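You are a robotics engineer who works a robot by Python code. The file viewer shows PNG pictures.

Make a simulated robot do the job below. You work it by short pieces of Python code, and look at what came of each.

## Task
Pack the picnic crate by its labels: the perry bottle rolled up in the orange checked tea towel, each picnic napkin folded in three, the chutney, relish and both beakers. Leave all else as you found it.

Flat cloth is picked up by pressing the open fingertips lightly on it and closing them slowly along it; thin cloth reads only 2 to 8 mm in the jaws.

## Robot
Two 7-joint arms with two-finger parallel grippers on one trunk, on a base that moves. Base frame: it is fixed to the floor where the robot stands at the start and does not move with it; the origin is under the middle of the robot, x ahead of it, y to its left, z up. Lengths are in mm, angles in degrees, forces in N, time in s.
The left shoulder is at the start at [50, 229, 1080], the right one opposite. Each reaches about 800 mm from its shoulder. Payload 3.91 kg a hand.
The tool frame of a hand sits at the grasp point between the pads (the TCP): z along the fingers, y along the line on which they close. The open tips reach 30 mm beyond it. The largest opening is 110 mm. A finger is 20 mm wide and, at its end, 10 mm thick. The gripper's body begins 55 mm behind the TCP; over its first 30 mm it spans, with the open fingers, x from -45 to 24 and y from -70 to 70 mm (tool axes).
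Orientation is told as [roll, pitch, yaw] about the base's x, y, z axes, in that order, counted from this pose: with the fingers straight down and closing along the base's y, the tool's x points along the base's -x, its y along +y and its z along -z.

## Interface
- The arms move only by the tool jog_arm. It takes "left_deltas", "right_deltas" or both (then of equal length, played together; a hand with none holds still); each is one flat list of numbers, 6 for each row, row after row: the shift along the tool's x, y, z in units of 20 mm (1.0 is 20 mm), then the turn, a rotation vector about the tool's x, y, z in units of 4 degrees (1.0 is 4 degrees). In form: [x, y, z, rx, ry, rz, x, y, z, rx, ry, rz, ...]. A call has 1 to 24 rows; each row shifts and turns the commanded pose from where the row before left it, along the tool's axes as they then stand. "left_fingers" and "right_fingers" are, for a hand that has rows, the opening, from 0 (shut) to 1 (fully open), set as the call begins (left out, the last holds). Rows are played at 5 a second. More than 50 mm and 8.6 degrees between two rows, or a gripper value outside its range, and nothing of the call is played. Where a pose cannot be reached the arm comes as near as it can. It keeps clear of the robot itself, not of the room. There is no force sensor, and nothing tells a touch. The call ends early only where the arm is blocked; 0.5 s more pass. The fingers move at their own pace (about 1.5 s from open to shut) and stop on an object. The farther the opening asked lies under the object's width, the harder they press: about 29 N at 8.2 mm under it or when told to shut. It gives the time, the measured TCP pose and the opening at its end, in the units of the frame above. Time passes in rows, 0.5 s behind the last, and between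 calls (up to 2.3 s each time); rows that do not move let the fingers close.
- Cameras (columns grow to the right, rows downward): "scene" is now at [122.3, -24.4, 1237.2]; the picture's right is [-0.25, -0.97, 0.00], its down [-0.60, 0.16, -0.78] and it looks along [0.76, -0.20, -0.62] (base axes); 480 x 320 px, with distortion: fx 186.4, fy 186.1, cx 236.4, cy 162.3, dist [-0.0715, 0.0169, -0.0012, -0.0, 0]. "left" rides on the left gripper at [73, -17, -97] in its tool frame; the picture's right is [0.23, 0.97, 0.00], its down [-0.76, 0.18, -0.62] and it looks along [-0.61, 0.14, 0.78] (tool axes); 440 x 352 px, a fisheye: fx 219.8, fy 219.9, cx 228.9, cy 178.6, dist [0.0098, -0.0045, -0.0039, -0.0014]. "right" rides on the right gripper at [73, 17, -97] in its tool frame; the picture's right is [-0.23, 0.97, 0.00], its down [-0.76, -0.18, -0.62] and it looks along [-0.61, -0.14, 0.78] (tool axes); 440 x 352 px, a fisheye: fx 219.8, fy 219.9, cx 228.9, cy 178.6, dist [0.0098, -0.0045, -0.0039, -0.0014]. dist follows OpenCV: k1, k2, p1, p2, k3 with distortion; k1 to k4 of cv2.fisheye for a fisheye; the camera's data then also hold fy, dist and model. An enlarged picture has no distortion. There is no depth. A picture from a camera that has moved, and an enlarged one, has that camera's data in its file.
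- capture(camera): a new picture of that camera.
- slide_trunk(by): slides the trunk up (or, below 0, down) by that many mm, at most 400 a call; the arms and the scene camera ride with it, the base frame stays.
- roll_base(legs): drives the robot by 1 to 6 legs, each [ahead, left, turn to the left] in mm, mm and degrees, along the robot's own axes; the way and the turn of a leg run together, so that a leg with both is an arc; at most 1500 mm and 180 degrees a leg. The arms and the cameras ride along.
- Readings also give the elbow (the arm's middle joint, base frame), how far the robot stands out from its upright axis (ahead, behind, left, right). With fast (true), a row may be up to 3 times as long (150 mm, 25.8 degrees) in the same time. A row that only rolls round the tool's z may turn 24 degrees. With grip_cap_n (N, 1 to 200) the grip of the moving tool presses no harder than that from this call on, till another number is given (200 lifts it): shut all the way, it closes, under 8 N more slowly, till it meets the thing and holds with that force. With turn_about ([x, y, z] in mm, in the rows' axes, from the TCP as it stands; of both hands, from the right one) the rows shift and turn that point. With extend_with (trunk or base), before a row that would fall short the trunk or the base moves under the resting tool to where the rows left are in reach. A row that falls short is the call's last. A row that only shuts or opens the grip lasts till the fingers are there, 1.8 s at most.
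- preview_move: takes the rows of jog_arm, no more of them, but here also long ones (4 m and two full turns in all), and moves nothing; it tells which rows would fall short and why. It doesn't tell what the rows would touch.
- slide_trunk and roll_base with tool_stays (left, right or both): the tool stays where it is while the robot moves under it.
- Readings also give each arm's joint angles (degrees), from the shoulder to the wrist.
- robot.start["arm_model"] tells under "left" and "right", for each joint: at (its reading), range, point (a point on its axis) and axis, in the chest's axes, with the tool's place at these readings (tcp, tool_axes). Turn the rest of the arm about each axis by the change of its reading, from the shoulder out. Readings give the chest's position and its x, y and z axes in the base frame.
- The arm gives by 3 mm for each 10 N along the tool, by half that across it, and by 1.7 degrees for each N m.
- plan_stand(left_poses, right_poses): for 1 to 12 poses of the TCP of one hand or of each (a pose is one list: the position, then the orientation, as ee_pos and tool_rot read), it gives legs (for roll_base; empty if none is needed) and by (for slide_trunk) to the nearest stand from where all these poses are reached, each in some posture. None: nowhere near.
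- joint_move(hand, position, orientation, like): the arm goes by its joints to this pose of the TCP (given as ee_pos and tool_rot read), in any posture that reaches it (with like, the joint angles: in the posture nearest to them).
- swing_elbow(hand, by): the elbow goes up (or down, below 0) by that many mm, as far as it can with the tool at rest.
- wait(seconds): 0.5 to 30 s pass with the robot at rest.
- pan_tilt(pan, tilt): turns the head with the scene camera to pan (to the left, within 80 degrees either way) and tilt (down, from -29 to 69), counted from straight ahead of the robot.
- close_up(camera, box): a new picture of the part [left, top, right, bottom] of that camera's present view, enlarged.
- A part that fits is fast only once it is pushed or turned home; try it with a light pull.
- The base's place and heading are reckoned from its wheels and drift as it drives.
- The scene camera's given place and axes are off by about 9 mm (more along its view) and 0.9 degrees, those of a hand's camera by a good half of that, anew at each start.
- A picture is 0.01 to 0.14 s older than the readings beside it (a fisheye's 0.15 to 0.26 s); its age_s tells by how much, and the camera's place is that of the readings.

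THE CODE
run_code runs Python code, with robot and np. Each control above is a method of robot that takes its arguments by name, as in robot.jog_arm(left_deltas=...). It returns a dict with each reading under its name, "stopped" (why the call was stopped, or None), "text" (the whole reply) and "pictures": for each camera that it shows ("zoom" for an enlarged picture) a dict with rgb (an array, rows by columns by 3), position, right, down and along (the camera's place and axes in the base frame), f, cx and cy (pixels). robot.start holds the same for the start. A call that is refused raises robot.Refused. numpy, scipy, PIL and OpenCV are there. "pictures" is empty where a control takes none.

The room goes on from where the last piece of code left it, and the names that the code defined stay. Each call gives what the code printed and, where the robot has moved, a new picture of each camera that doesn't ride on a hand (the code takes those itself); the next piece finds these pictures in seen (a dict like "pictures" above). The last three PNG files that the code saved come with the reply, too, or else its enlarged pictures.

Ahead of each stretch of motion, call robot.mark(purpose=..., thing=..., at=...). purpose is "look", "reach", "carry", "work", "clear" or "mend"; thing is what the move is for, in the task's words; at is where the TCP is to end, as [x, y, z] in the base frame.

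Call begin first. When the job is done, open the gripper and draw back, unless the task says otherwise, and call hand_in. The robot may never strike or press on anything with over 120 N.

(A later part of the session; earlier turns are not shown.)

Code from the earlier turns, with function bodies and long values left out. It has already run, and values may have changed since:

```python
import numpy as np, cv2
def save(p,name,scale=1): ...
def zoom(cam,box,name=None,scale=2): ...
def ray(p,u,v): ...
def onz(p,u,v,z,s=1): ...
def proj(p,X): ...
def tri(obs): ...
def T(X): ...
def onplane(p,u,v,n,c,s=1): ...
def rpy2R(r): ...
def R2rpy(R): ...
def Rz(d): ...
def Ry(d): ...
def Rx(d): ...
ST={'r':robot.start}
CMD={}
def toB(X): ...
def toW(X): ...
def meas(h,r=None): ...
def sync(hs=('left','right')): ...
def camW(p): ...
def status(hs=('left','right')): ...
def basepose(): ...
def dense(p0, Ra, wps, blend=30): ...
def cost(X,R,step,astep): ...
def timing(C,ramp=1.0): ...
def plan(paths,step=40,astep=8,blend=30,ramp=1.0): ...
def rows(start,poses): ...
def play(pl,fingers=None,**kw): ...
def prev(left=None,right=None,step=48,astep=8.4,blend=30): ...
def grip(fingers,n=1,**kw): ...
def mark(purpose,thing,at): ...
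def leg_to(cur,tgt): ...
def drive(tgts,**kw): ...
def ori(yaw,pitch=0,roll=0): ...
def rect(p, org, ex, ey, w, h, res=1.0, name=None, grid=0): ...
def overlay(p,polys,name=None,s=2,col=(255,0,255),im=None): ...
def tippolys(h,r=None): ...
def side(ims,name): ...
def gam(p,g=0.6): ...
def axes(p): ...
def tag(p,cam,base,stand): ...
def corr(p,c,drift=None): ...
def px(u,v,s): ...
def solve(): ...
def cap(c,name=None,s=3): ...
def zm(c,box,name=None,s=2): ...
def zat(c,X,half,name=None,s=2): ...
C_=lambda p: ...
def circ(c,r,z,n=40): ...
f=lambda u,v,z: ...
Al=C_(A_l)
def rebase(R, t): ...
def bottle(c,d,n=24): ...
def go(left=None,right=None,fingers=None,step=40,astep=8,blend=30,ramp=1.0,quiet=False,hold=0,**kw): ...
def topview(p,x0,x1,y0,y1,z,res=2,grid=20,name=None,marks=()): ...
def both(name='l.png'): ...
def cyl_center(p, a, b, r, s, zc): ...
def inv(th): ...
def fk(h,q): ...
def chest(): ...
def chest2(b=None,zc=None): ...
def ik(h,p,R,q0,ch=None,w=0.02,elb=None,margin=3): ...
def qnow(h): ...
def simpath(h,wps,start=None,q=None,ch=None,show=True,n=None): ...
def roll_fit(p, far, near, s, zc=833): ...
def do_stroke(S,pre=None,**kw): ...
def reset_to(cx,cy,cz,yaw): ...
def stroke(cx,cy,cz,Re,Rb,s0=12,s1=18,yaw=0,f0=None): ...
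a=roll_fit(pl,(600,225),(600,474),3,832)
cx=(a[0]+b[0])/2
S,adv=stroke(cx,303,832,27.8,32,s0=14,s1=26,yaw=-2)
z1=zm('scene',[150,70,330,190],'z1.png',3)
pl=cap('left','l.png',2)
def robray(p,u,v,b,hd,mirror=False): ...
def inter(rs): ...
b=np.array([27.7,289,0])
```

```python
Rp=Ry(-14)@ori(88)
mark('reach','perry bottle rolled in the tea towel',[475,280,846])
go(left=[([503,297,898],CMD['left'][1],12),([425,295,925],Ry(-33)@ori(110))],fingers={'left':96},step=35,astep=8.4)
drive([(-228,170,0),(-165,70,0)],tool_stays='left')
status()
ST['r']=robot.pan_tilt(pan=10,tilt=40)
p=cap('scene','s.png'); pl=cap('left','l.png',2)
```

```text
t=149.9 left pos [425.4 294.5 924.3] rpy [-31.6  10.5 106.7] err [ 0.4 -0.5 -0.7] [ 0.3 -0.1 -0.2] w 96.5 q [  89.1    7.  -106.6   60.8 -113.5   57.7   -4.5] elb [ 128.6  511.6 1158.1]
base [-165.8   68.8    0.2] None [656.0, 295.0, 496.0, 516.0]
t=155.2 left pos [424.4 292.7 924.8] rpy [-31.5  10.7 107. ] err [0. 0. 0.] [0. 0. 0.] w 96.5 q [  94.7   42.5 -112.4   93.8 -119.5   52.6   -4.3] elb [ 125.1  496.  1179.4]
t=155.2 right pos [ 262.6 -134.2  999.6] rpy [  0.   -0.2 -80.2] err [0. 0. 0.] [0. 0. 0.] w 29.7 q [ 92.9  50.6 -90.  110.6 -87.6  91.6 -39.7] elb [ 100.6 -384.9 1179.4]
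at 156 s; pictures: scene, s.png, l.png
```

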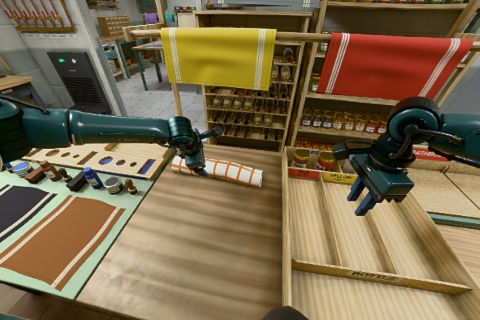

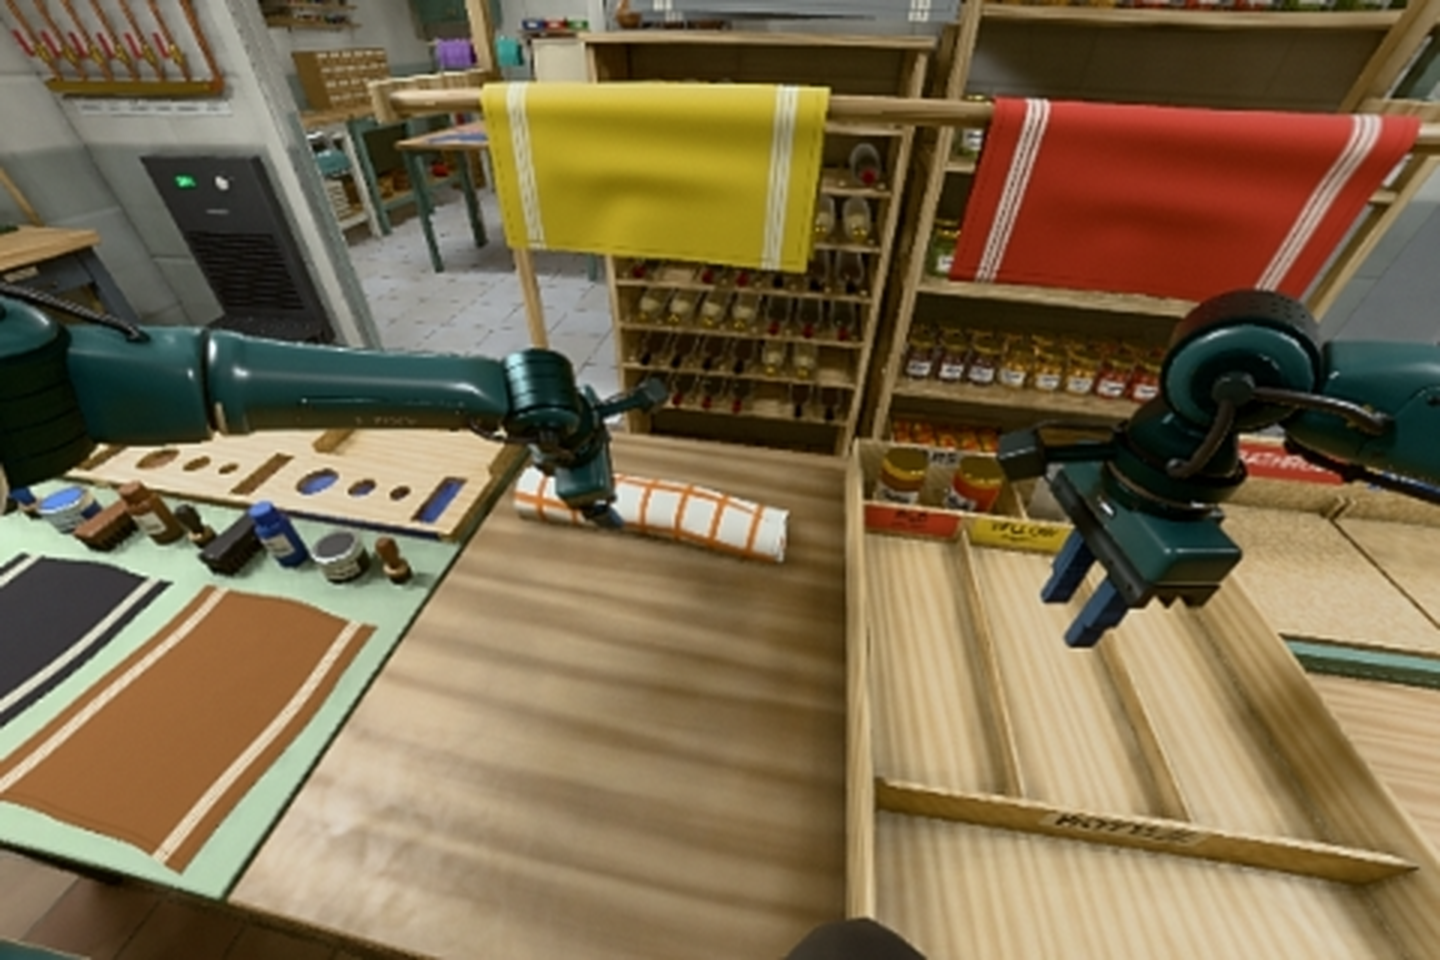

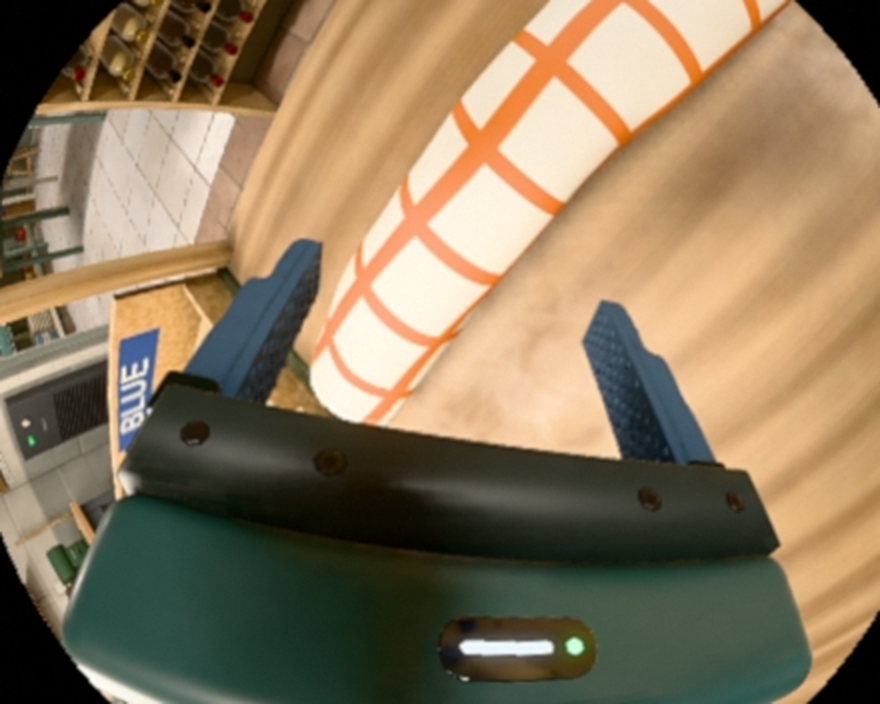

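```python
def crate_polys(dx=0,dy=0):
    o=np.array([dx,dy,0])
    P=[[(29,0,873),(624,0,873),(624,-413,873),(29,-413,873),(29,0,873)],[(166,-13,859),(166,-404,859)],[(504,-13,859),(504,-404,859)],[(505,-13,808),(505,-405,808)],[(172,-138,808),(505,-138,808)],[(172,-272,808),(505,-272,808)]]
    return [np.array(q,float)+o for q in P]
zc_=zm('scene',[260,135,480,320]); overlay(zc_,crate_polys(),'z1.png',3)
for far,near in [((405,182),(470,312)),((457,105),(520,255)),((516,38),(580,190))]: print(roll_fit(pl,far,near,2,832))
zr_=zm('scene',[160,135,290,222],'z2.png',3)
```

```text
[480.4  32.7 296.9 326.5]
[479.1  33.2 247.7 286.3]
[475.7  32.4 203.  244.3]
at 156 s; pictures: z1.png, z2.png
```

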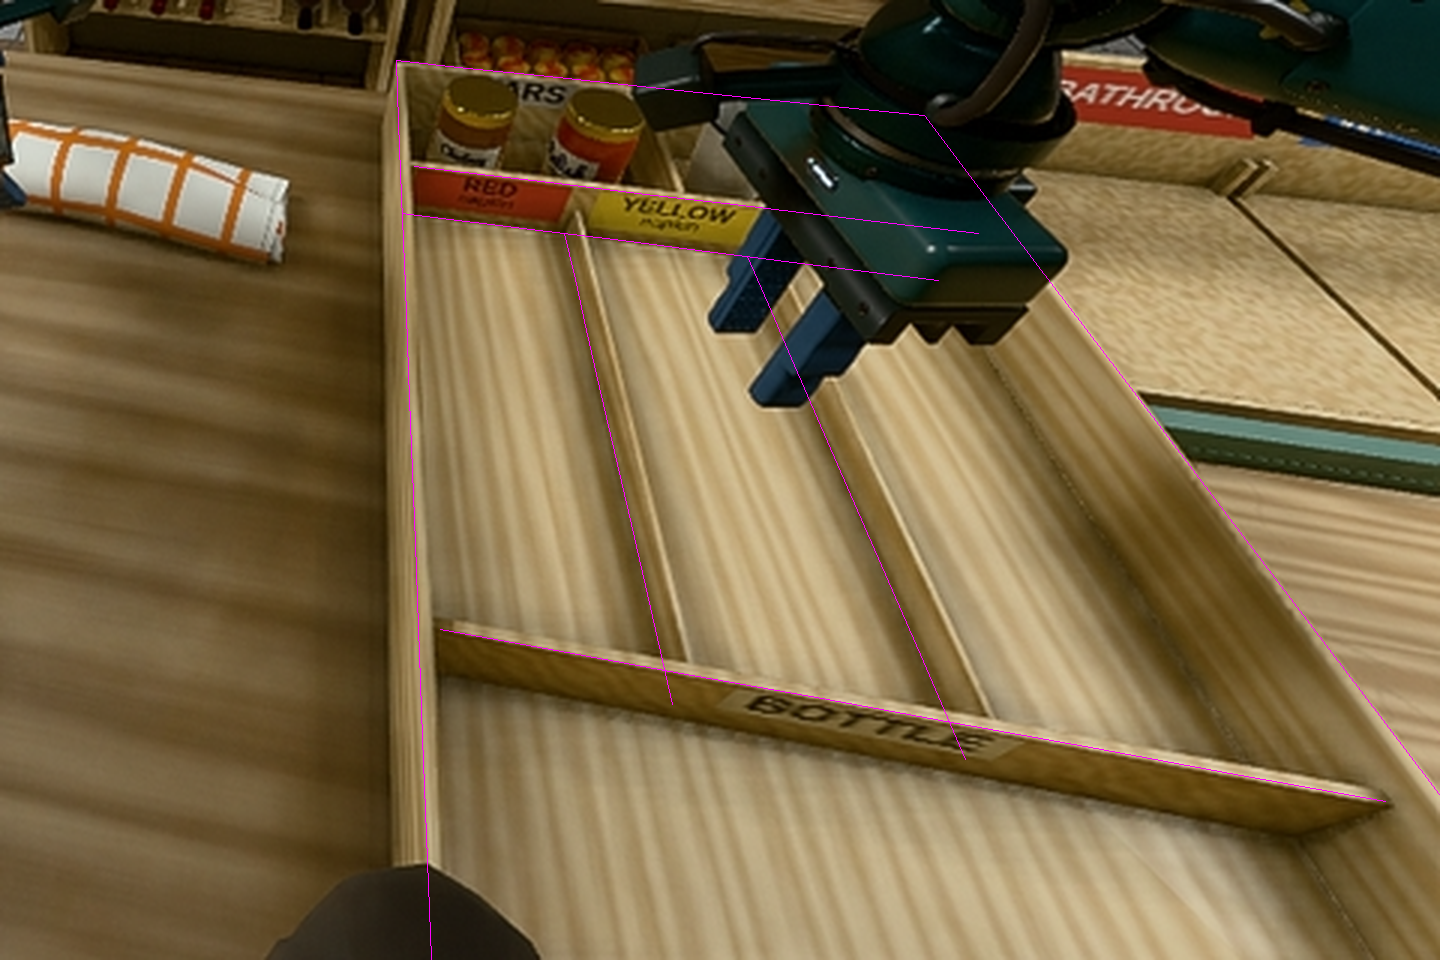

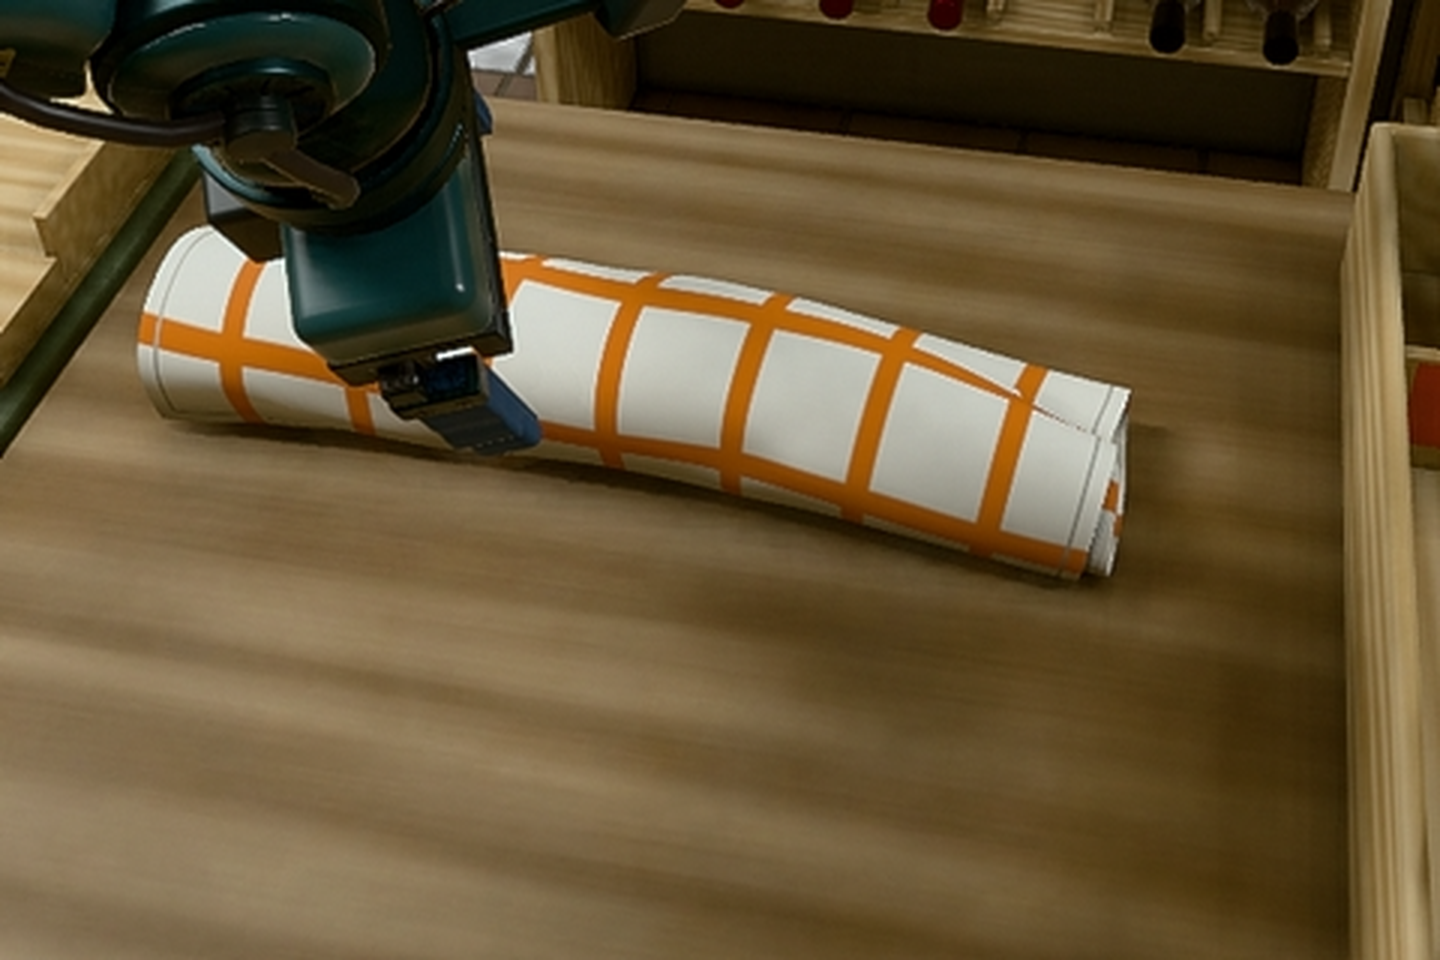

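```python
print(onz(zr_,140,345,835,3),onz(zr_,1125,470,825,3))
Rp=Ry(-13)@ori(88.5); Cc=np.array([479.5,283,832.5]); g=Cc-15*Rp[:,2]
go(left=[(g-62*Rp[:,2],Rp,18),(g,Rp)],fingers={'left':92},step=25,astep=8)
grip({'left':0},n=2,grip_cap_n=29)
pl=cap('left','l.png',2); zm('scene',[160,135,290,222],'z2.png',2);
```

```text
[457.1 430.5 835. ] [467.6  78.7 825. ]
t=158.2 left pos [476.2 282.3 847.8] rpy [-12.8  -0.3  88.5] err [ 0.1 -0.7  0.7] [-0.   0.2 -0. ] w 92.4 q [  83.7   21.9 -108.6   50.8  -88.    58.9  -60.4] elb [ 176.1  398.2 1131.1]
t=159.3 left pos [476.6 283.8 846.7] rpy [-12.9  -0.3  88.5] err [ 0.5  0.8 -0.4] [-0.   0.1 -0. ] w 64.9 q [  83.8   21.8 -108.7   50.7  -88.1   58.9  -60.4] elb [ 175.4  396.  1132.3]
at 159 s; pictures: scene, l.png, z2.png
```

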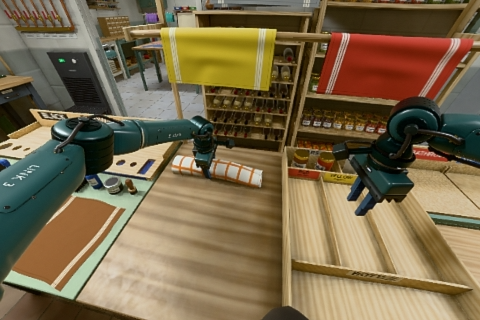

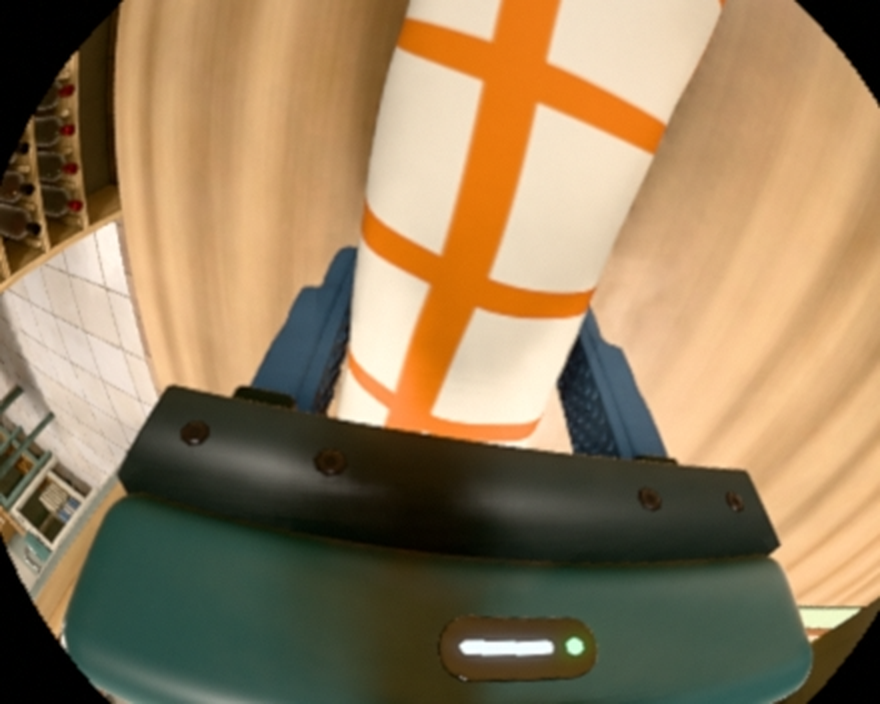

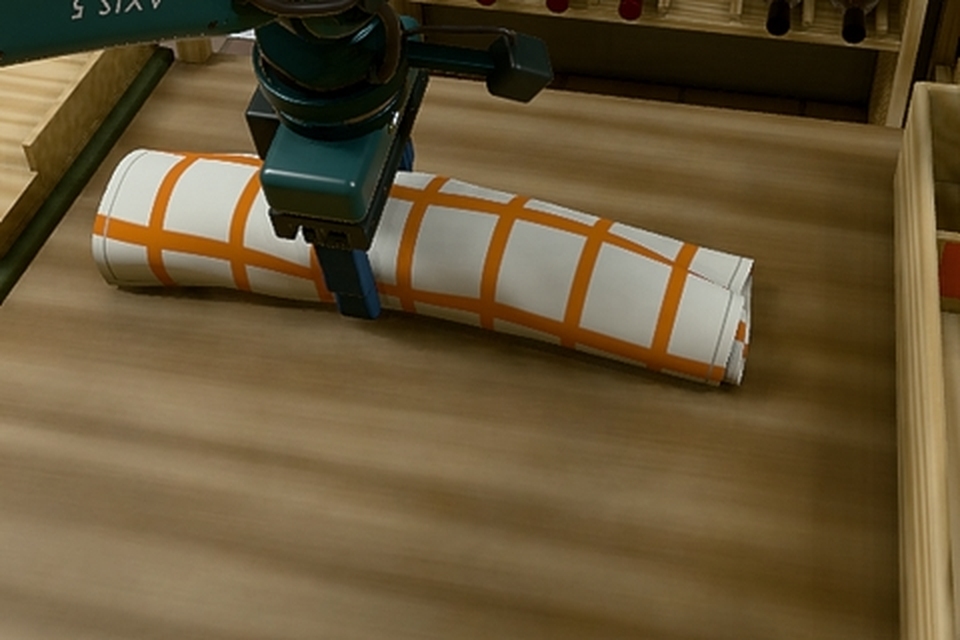

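```python
mark('carry','perry bottle rolled in the tea towel',[106,-178,855])
go(left=[([468,283,890],Rp,25),([330,240,965],Rp,60),([150,75,975],Ry(-10)@ori(90))],step=36,ramp=2,hold=1)
p=cap('scene','s.png'); pl=cap('left','l.png',2)
```

```text
t=162.8 left pos [150.6  74.4 974.8] rpy [-10.1   0.   89.9] err [ 0.6 -0.6 -0.2] [-0.  -0.1 -0.1] w 64.8 q [ 105.6   14.  -104.3  123.3  -92.4   76.1   18.6] elb [ 177.8  359.2 1247.6]
at 163 s; pictures: scene, s.png, l.png
```

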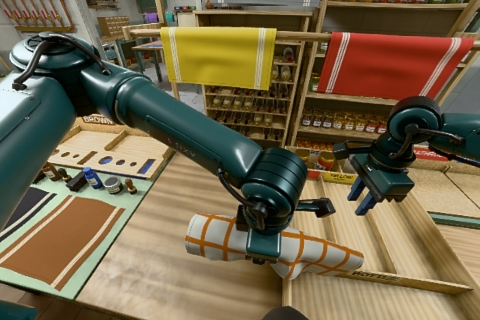

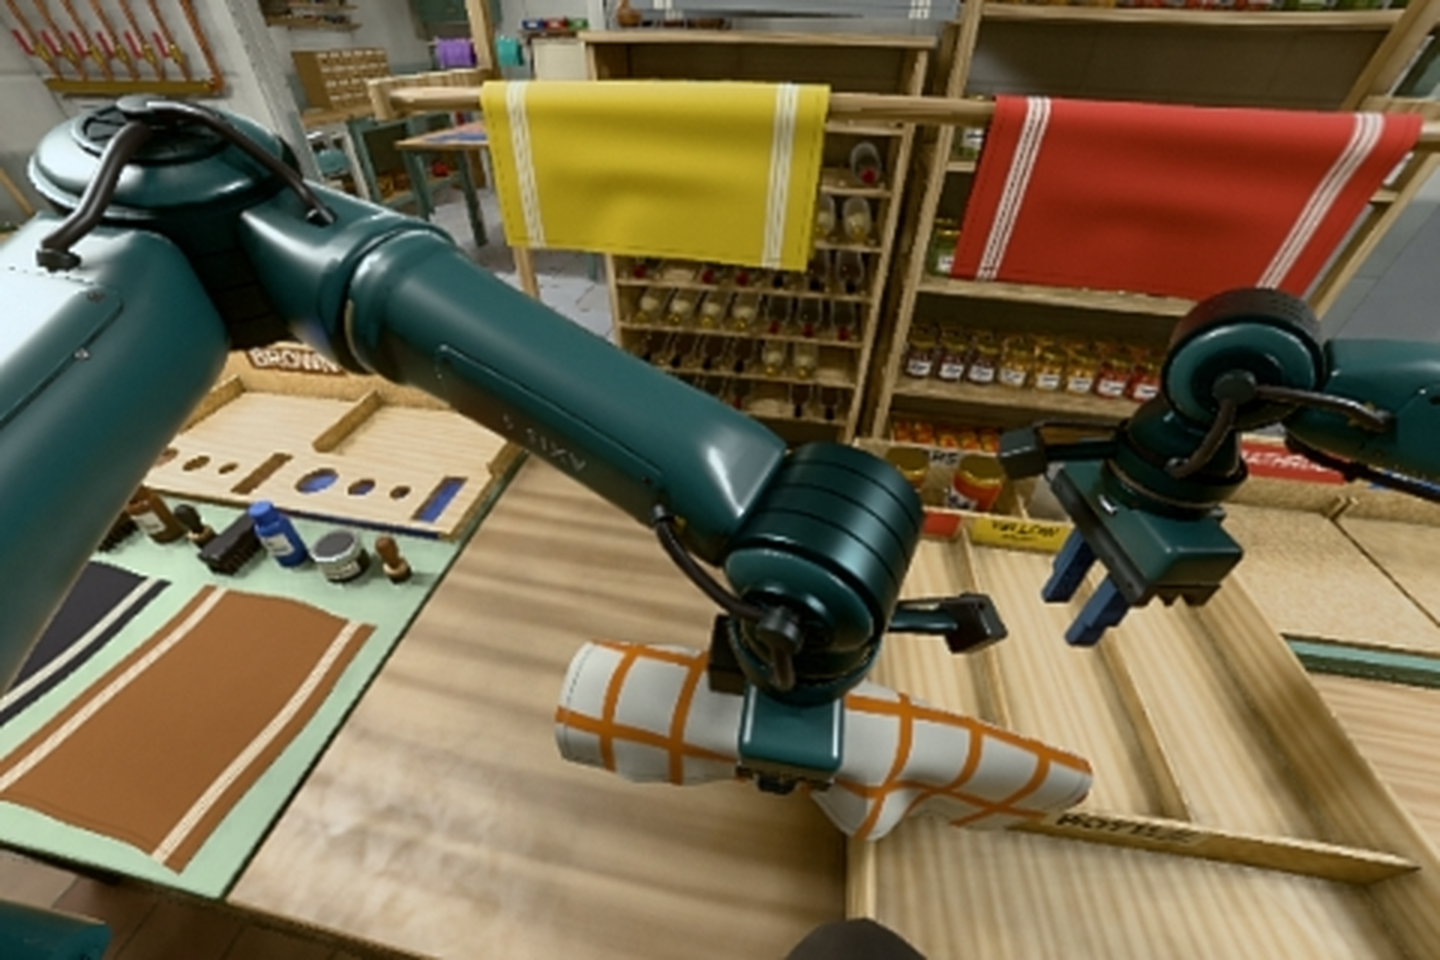

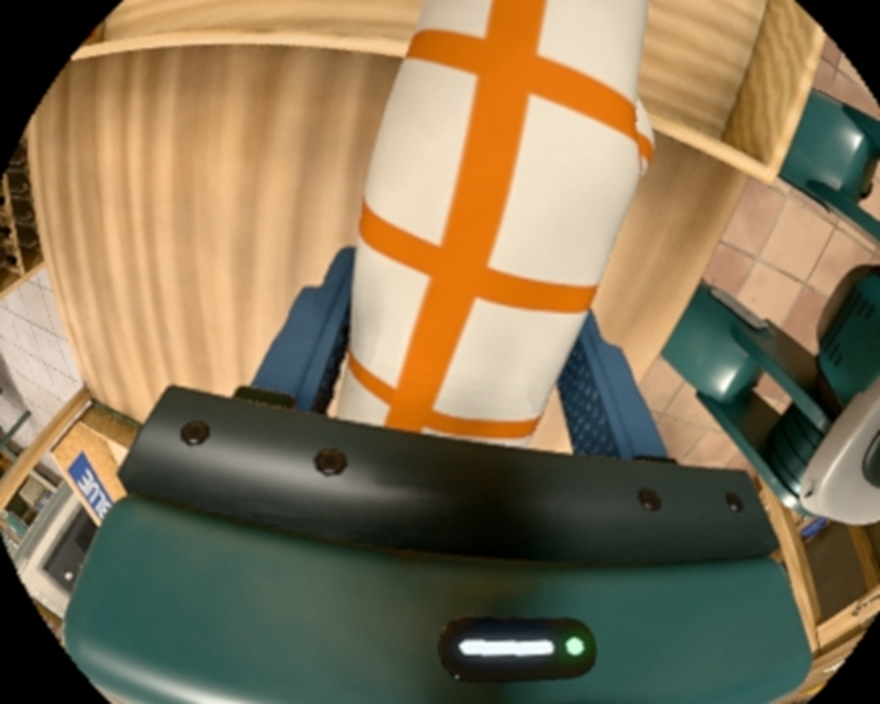

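```python
drive([(-167,-165,0)])
ST['r']=robot.pan_tilt(pan=0,tilt=50)
status()
z1=zm('scene',[130,150,385,320]); overlay(z1,crate_polys()+[[(39,-10,873),(39,-404,873)],[(166,-10,808),(166,-404,808)]],'z1.png',3); pl=cap('left'); overlay(pl,crate_polys()+[[(39,-10,873),(39,-404,873)]],'l.png',2);
```

```text
base [-169.1 -130.4    0.1] stopped in leg 1: the robot was blocked (the scanner: something stands in the base's way); the commanded pose is now the measured one [488.0, 295.0, 350.0, 516.0]
t=170.9 left pos [ 147.9 -127.2  974.2] rpy [-10.    0.   89.6] err [0. 0. 0.] [0. 0. 0.] w 64.8 q [ 105.6   14.1 -104.3  123.3  -92.5   76.1   18.5] elb [ 178.7  151.7 1245.5]
t=170.9 right pos [ 260.3 -336.7  999.8] rpy [ -0.   -0.2 -80.4] err [0. 0. 0.] [0. 0. 0.] w 29.7 q [ 93.   50.6 -89.9 110.6 -87.5  91.8 -39.7] elb [  93.4 -585.5 1179. ]
at 171 s; pictures: scene, z1.png, l.png
```

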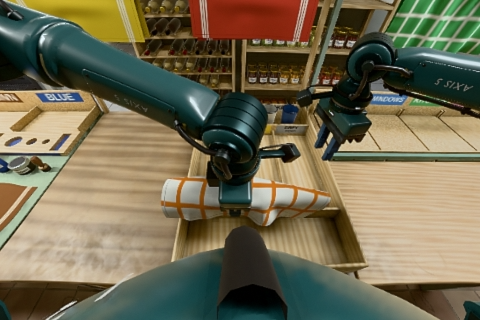

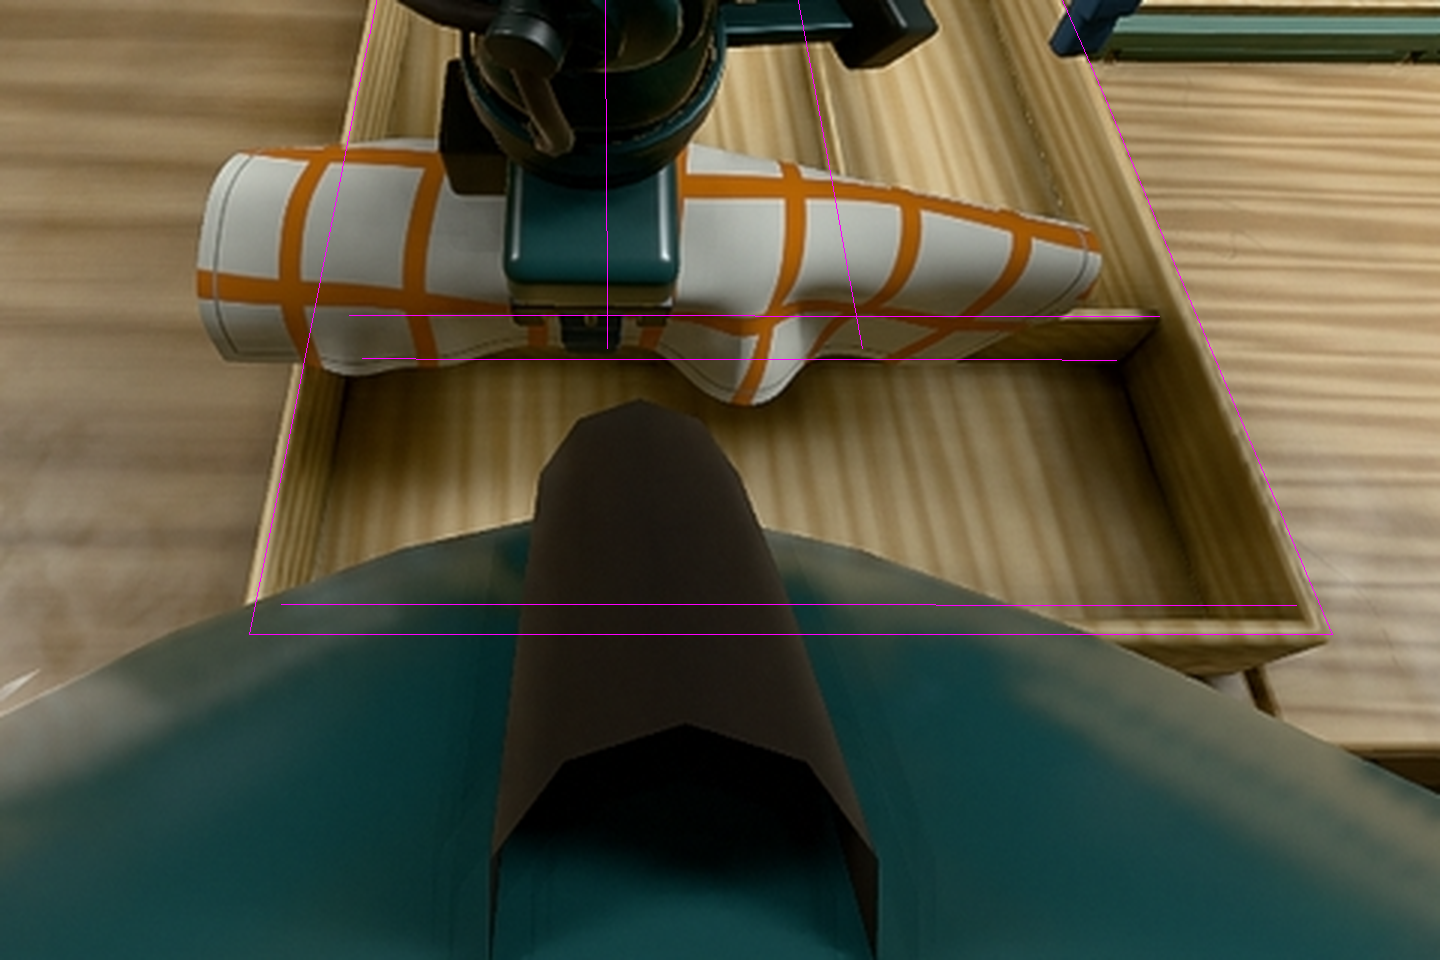

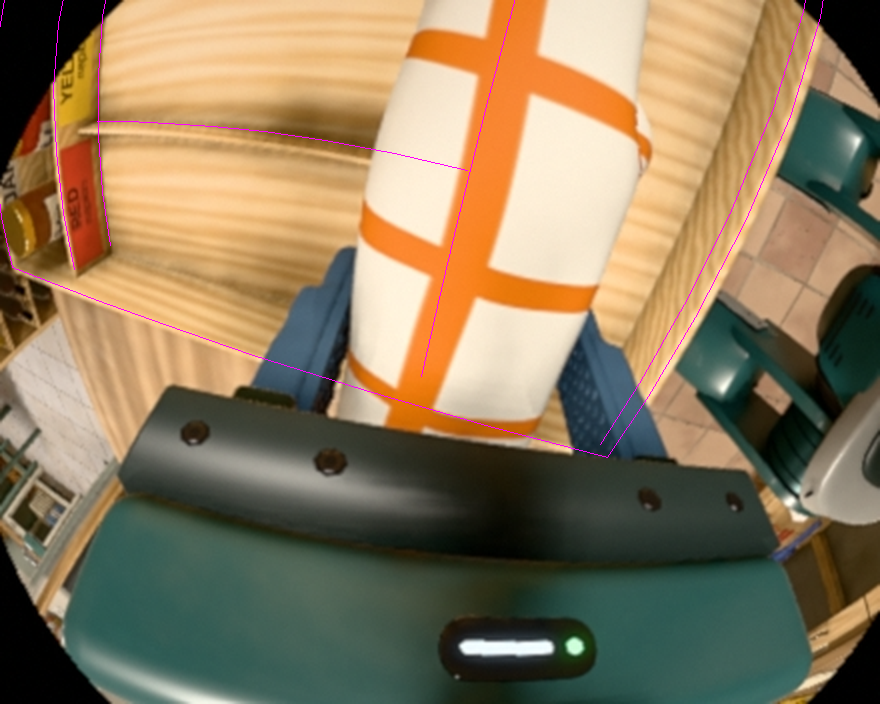

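```python
eL=onz(z1,198,272,958,3); eR=onz(z1,1100,262,950,3); print(eL,eR)
yT=-127.2+(-203-(eL[1]+eR[1])/2); print(yT)
Rq=Ry(-10)@ori(90)
go(left=[([113,yT,950],Rq,25),([113,yT,885],Rq,10),([100,yT,858],Rq,4),([100,yT,853],Rq)],step=22,ramp=2,hold=1)
z2=zm('scene',[130,150,385,320],'z1.png',3); pl=cap('left','l.png',2); cap('right','r.png',2);
```

```text
[136.2  21.5 958. ] [ 145.8 -331.7  950. ]
-175.10297360080864
t=173.2 left pos [  99.8 -174.4  855.5] rpy [-10.1   0.5  90.2] err [-0.2  0.7  2.5] [-0.5 -0.1  0.2] w 64.8 q [  91.9   -2.1 -116.5  117.1 -110.4   70.7   34.9] elb [ 190.7   70.7 1171.2]
at 173 s; pictures: scene, z1.png, l.png, r.png
```

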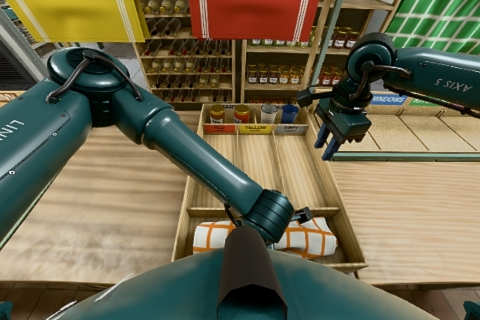

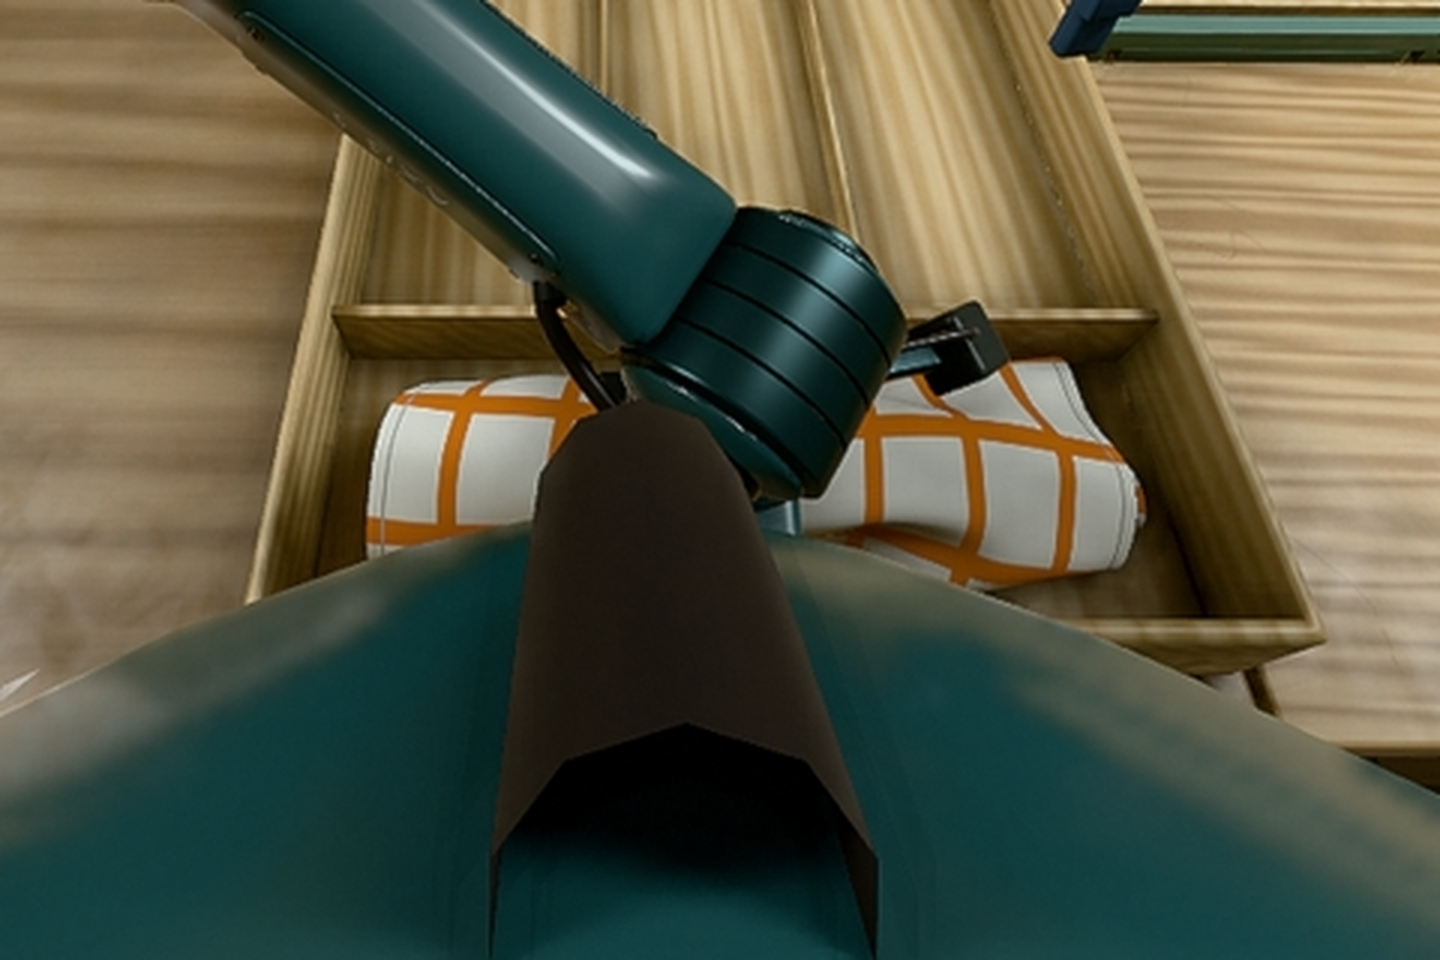

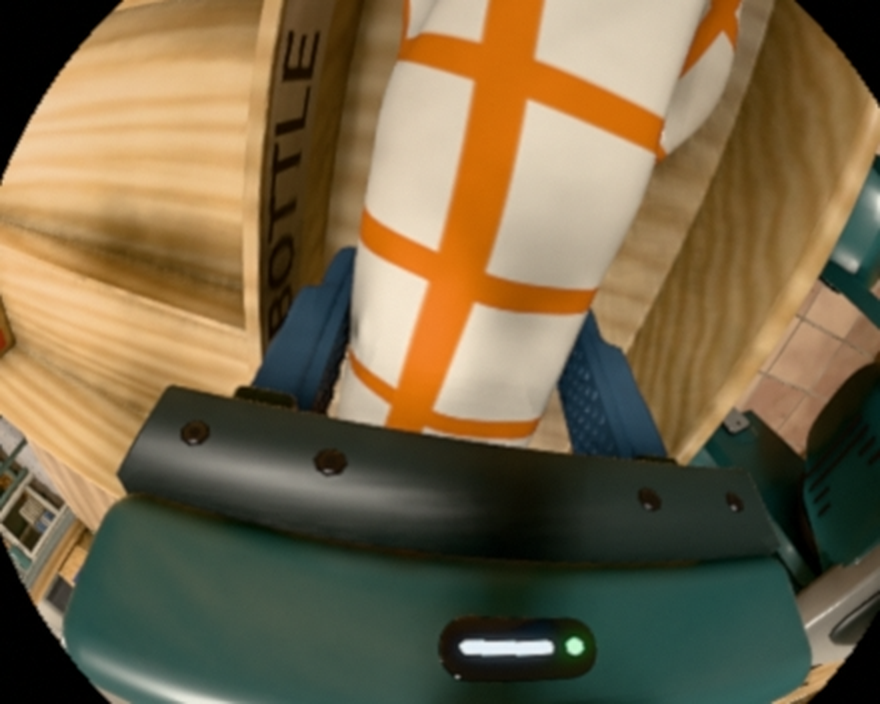

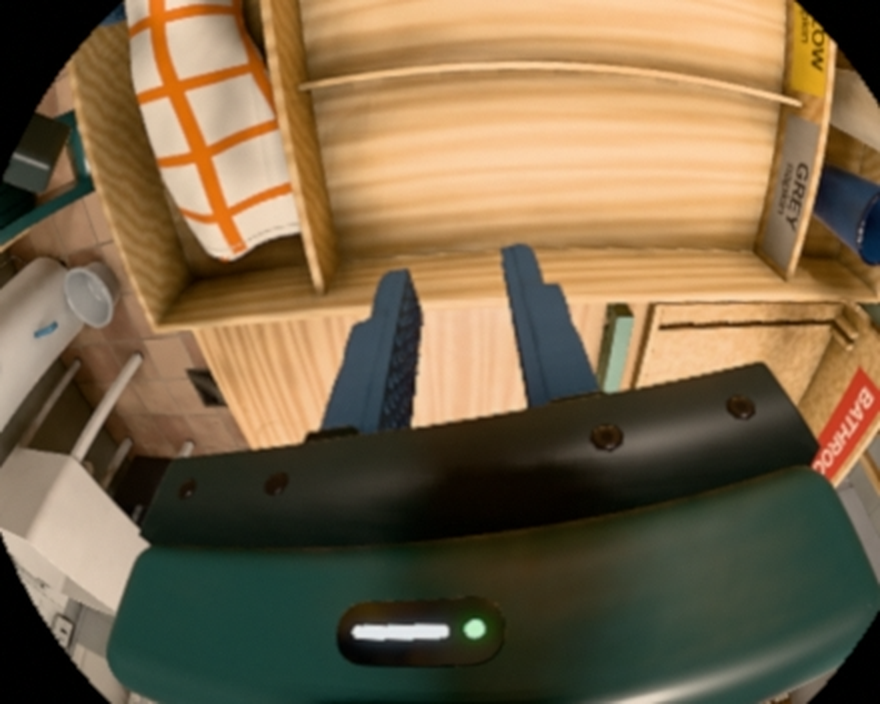

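```python
Ps69=p
mark('clear','perry bottle rolled in the tea towel',[95,-150,950])
grip({'left':80},n=2)
go(left=[(CMD['left'][0]-Rq[:,2]*75,Rq,25),([170,-90,985],Ry(-22)@ori(90))],step=40,ramp=1.5)
z2=zm('scene',[150,180,360,320],'z1.png',3)
ST['r']=robot.pan_tilt(pan=-5,tilt=28)
Ps130=cap('scene','s.png')
```

```text
t=174.2 left pos [  98.8 -175.1  854.5] rpy [-10.1   0.   90.1] err [-1.2  0.   1.5] [ 0.  -0.1  0.1] w 79.0 q [  91.6   -2.6 -116.8  116.6 -110.3   70.9   34.8] elb [ 190.7   70.  1167.8]
t=176.0 left pos [169.5 -89.8 985. ] rpy [-22.    0.4  89.9] err [-0.5  0.2 -0. ] [-0.4  0.  -0.1] w 79.0 q [ 110.2   20.  -108.4  131.6 -104.2   76.7   23.5] elb [ 164.2  188.1 1266.3]
at 177 s; pictures: scene, z1.png, s.png
```

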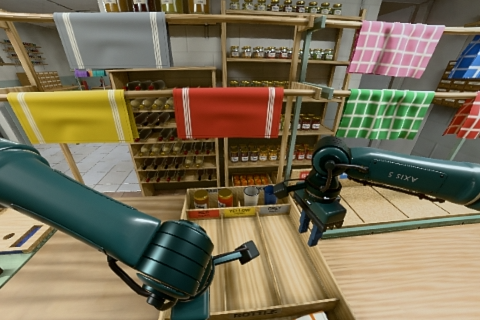

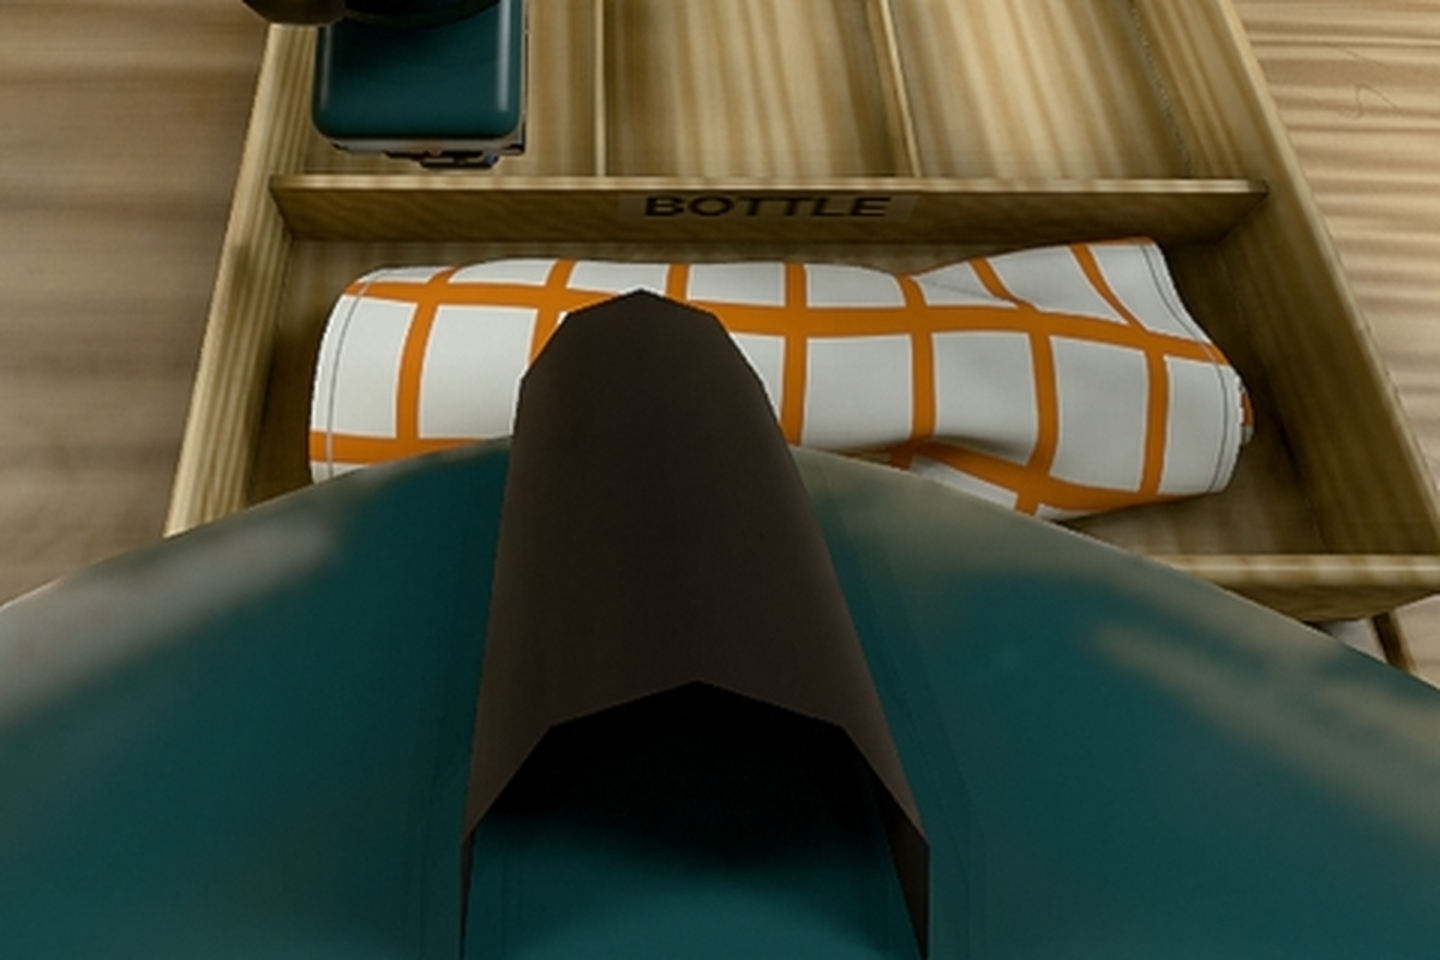

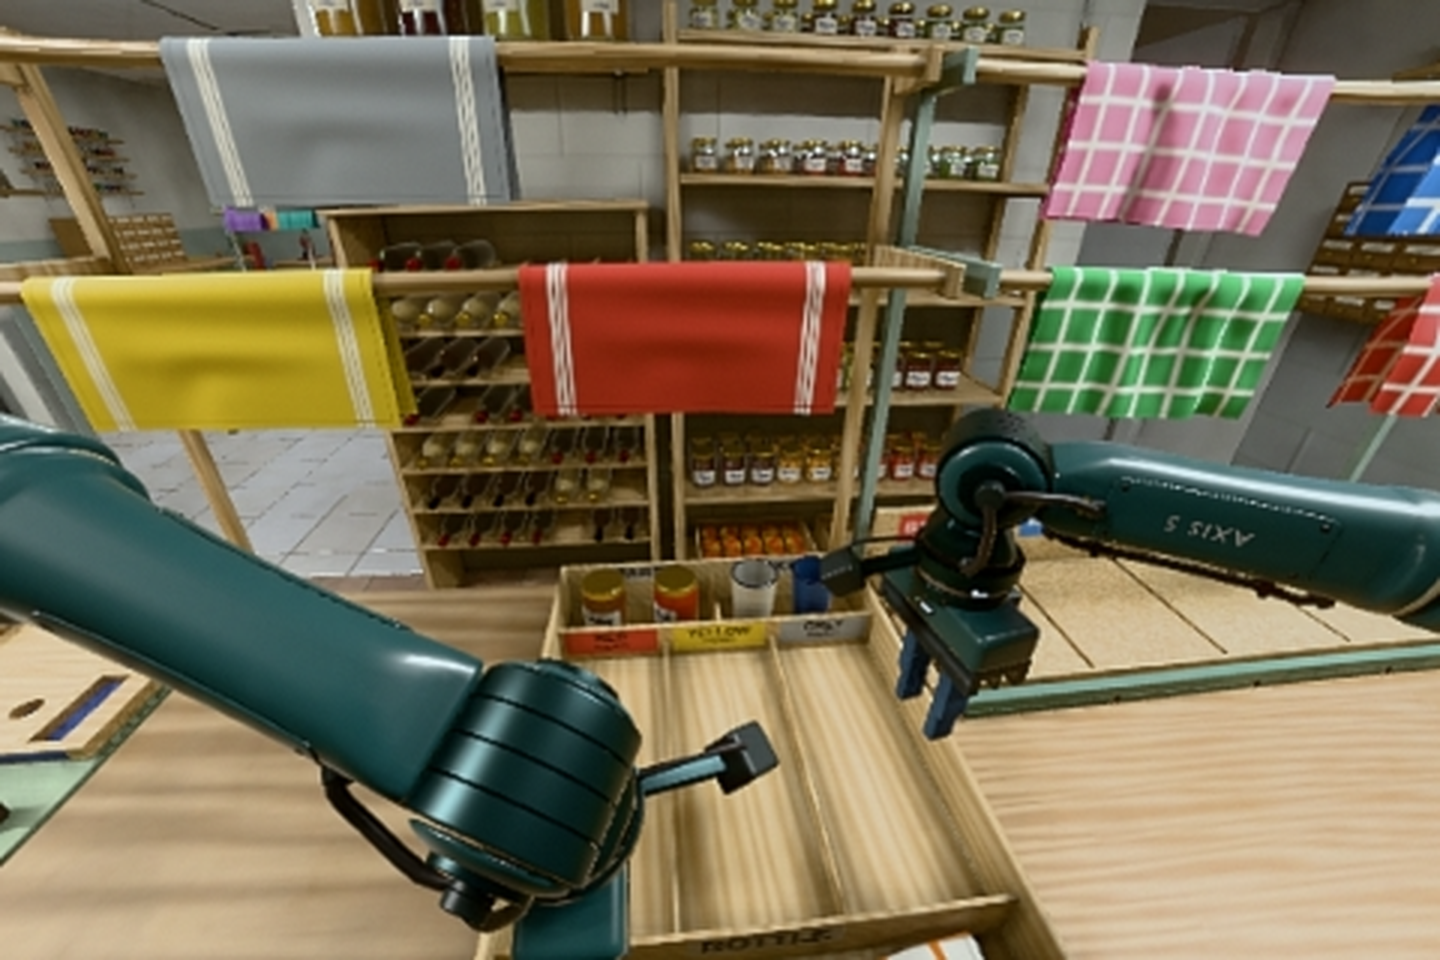

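```python
ZR=zm('scene',[160,70,300,163],'z1.png',3)
ZY=zm('scene',[0,70,150,170],'z2.png',3)
ZG=zm('scene',[40,0,190,100],'z3.png',3)
```

```text
at 177 s; pictures: z1.png, z2.png, z3.png
```

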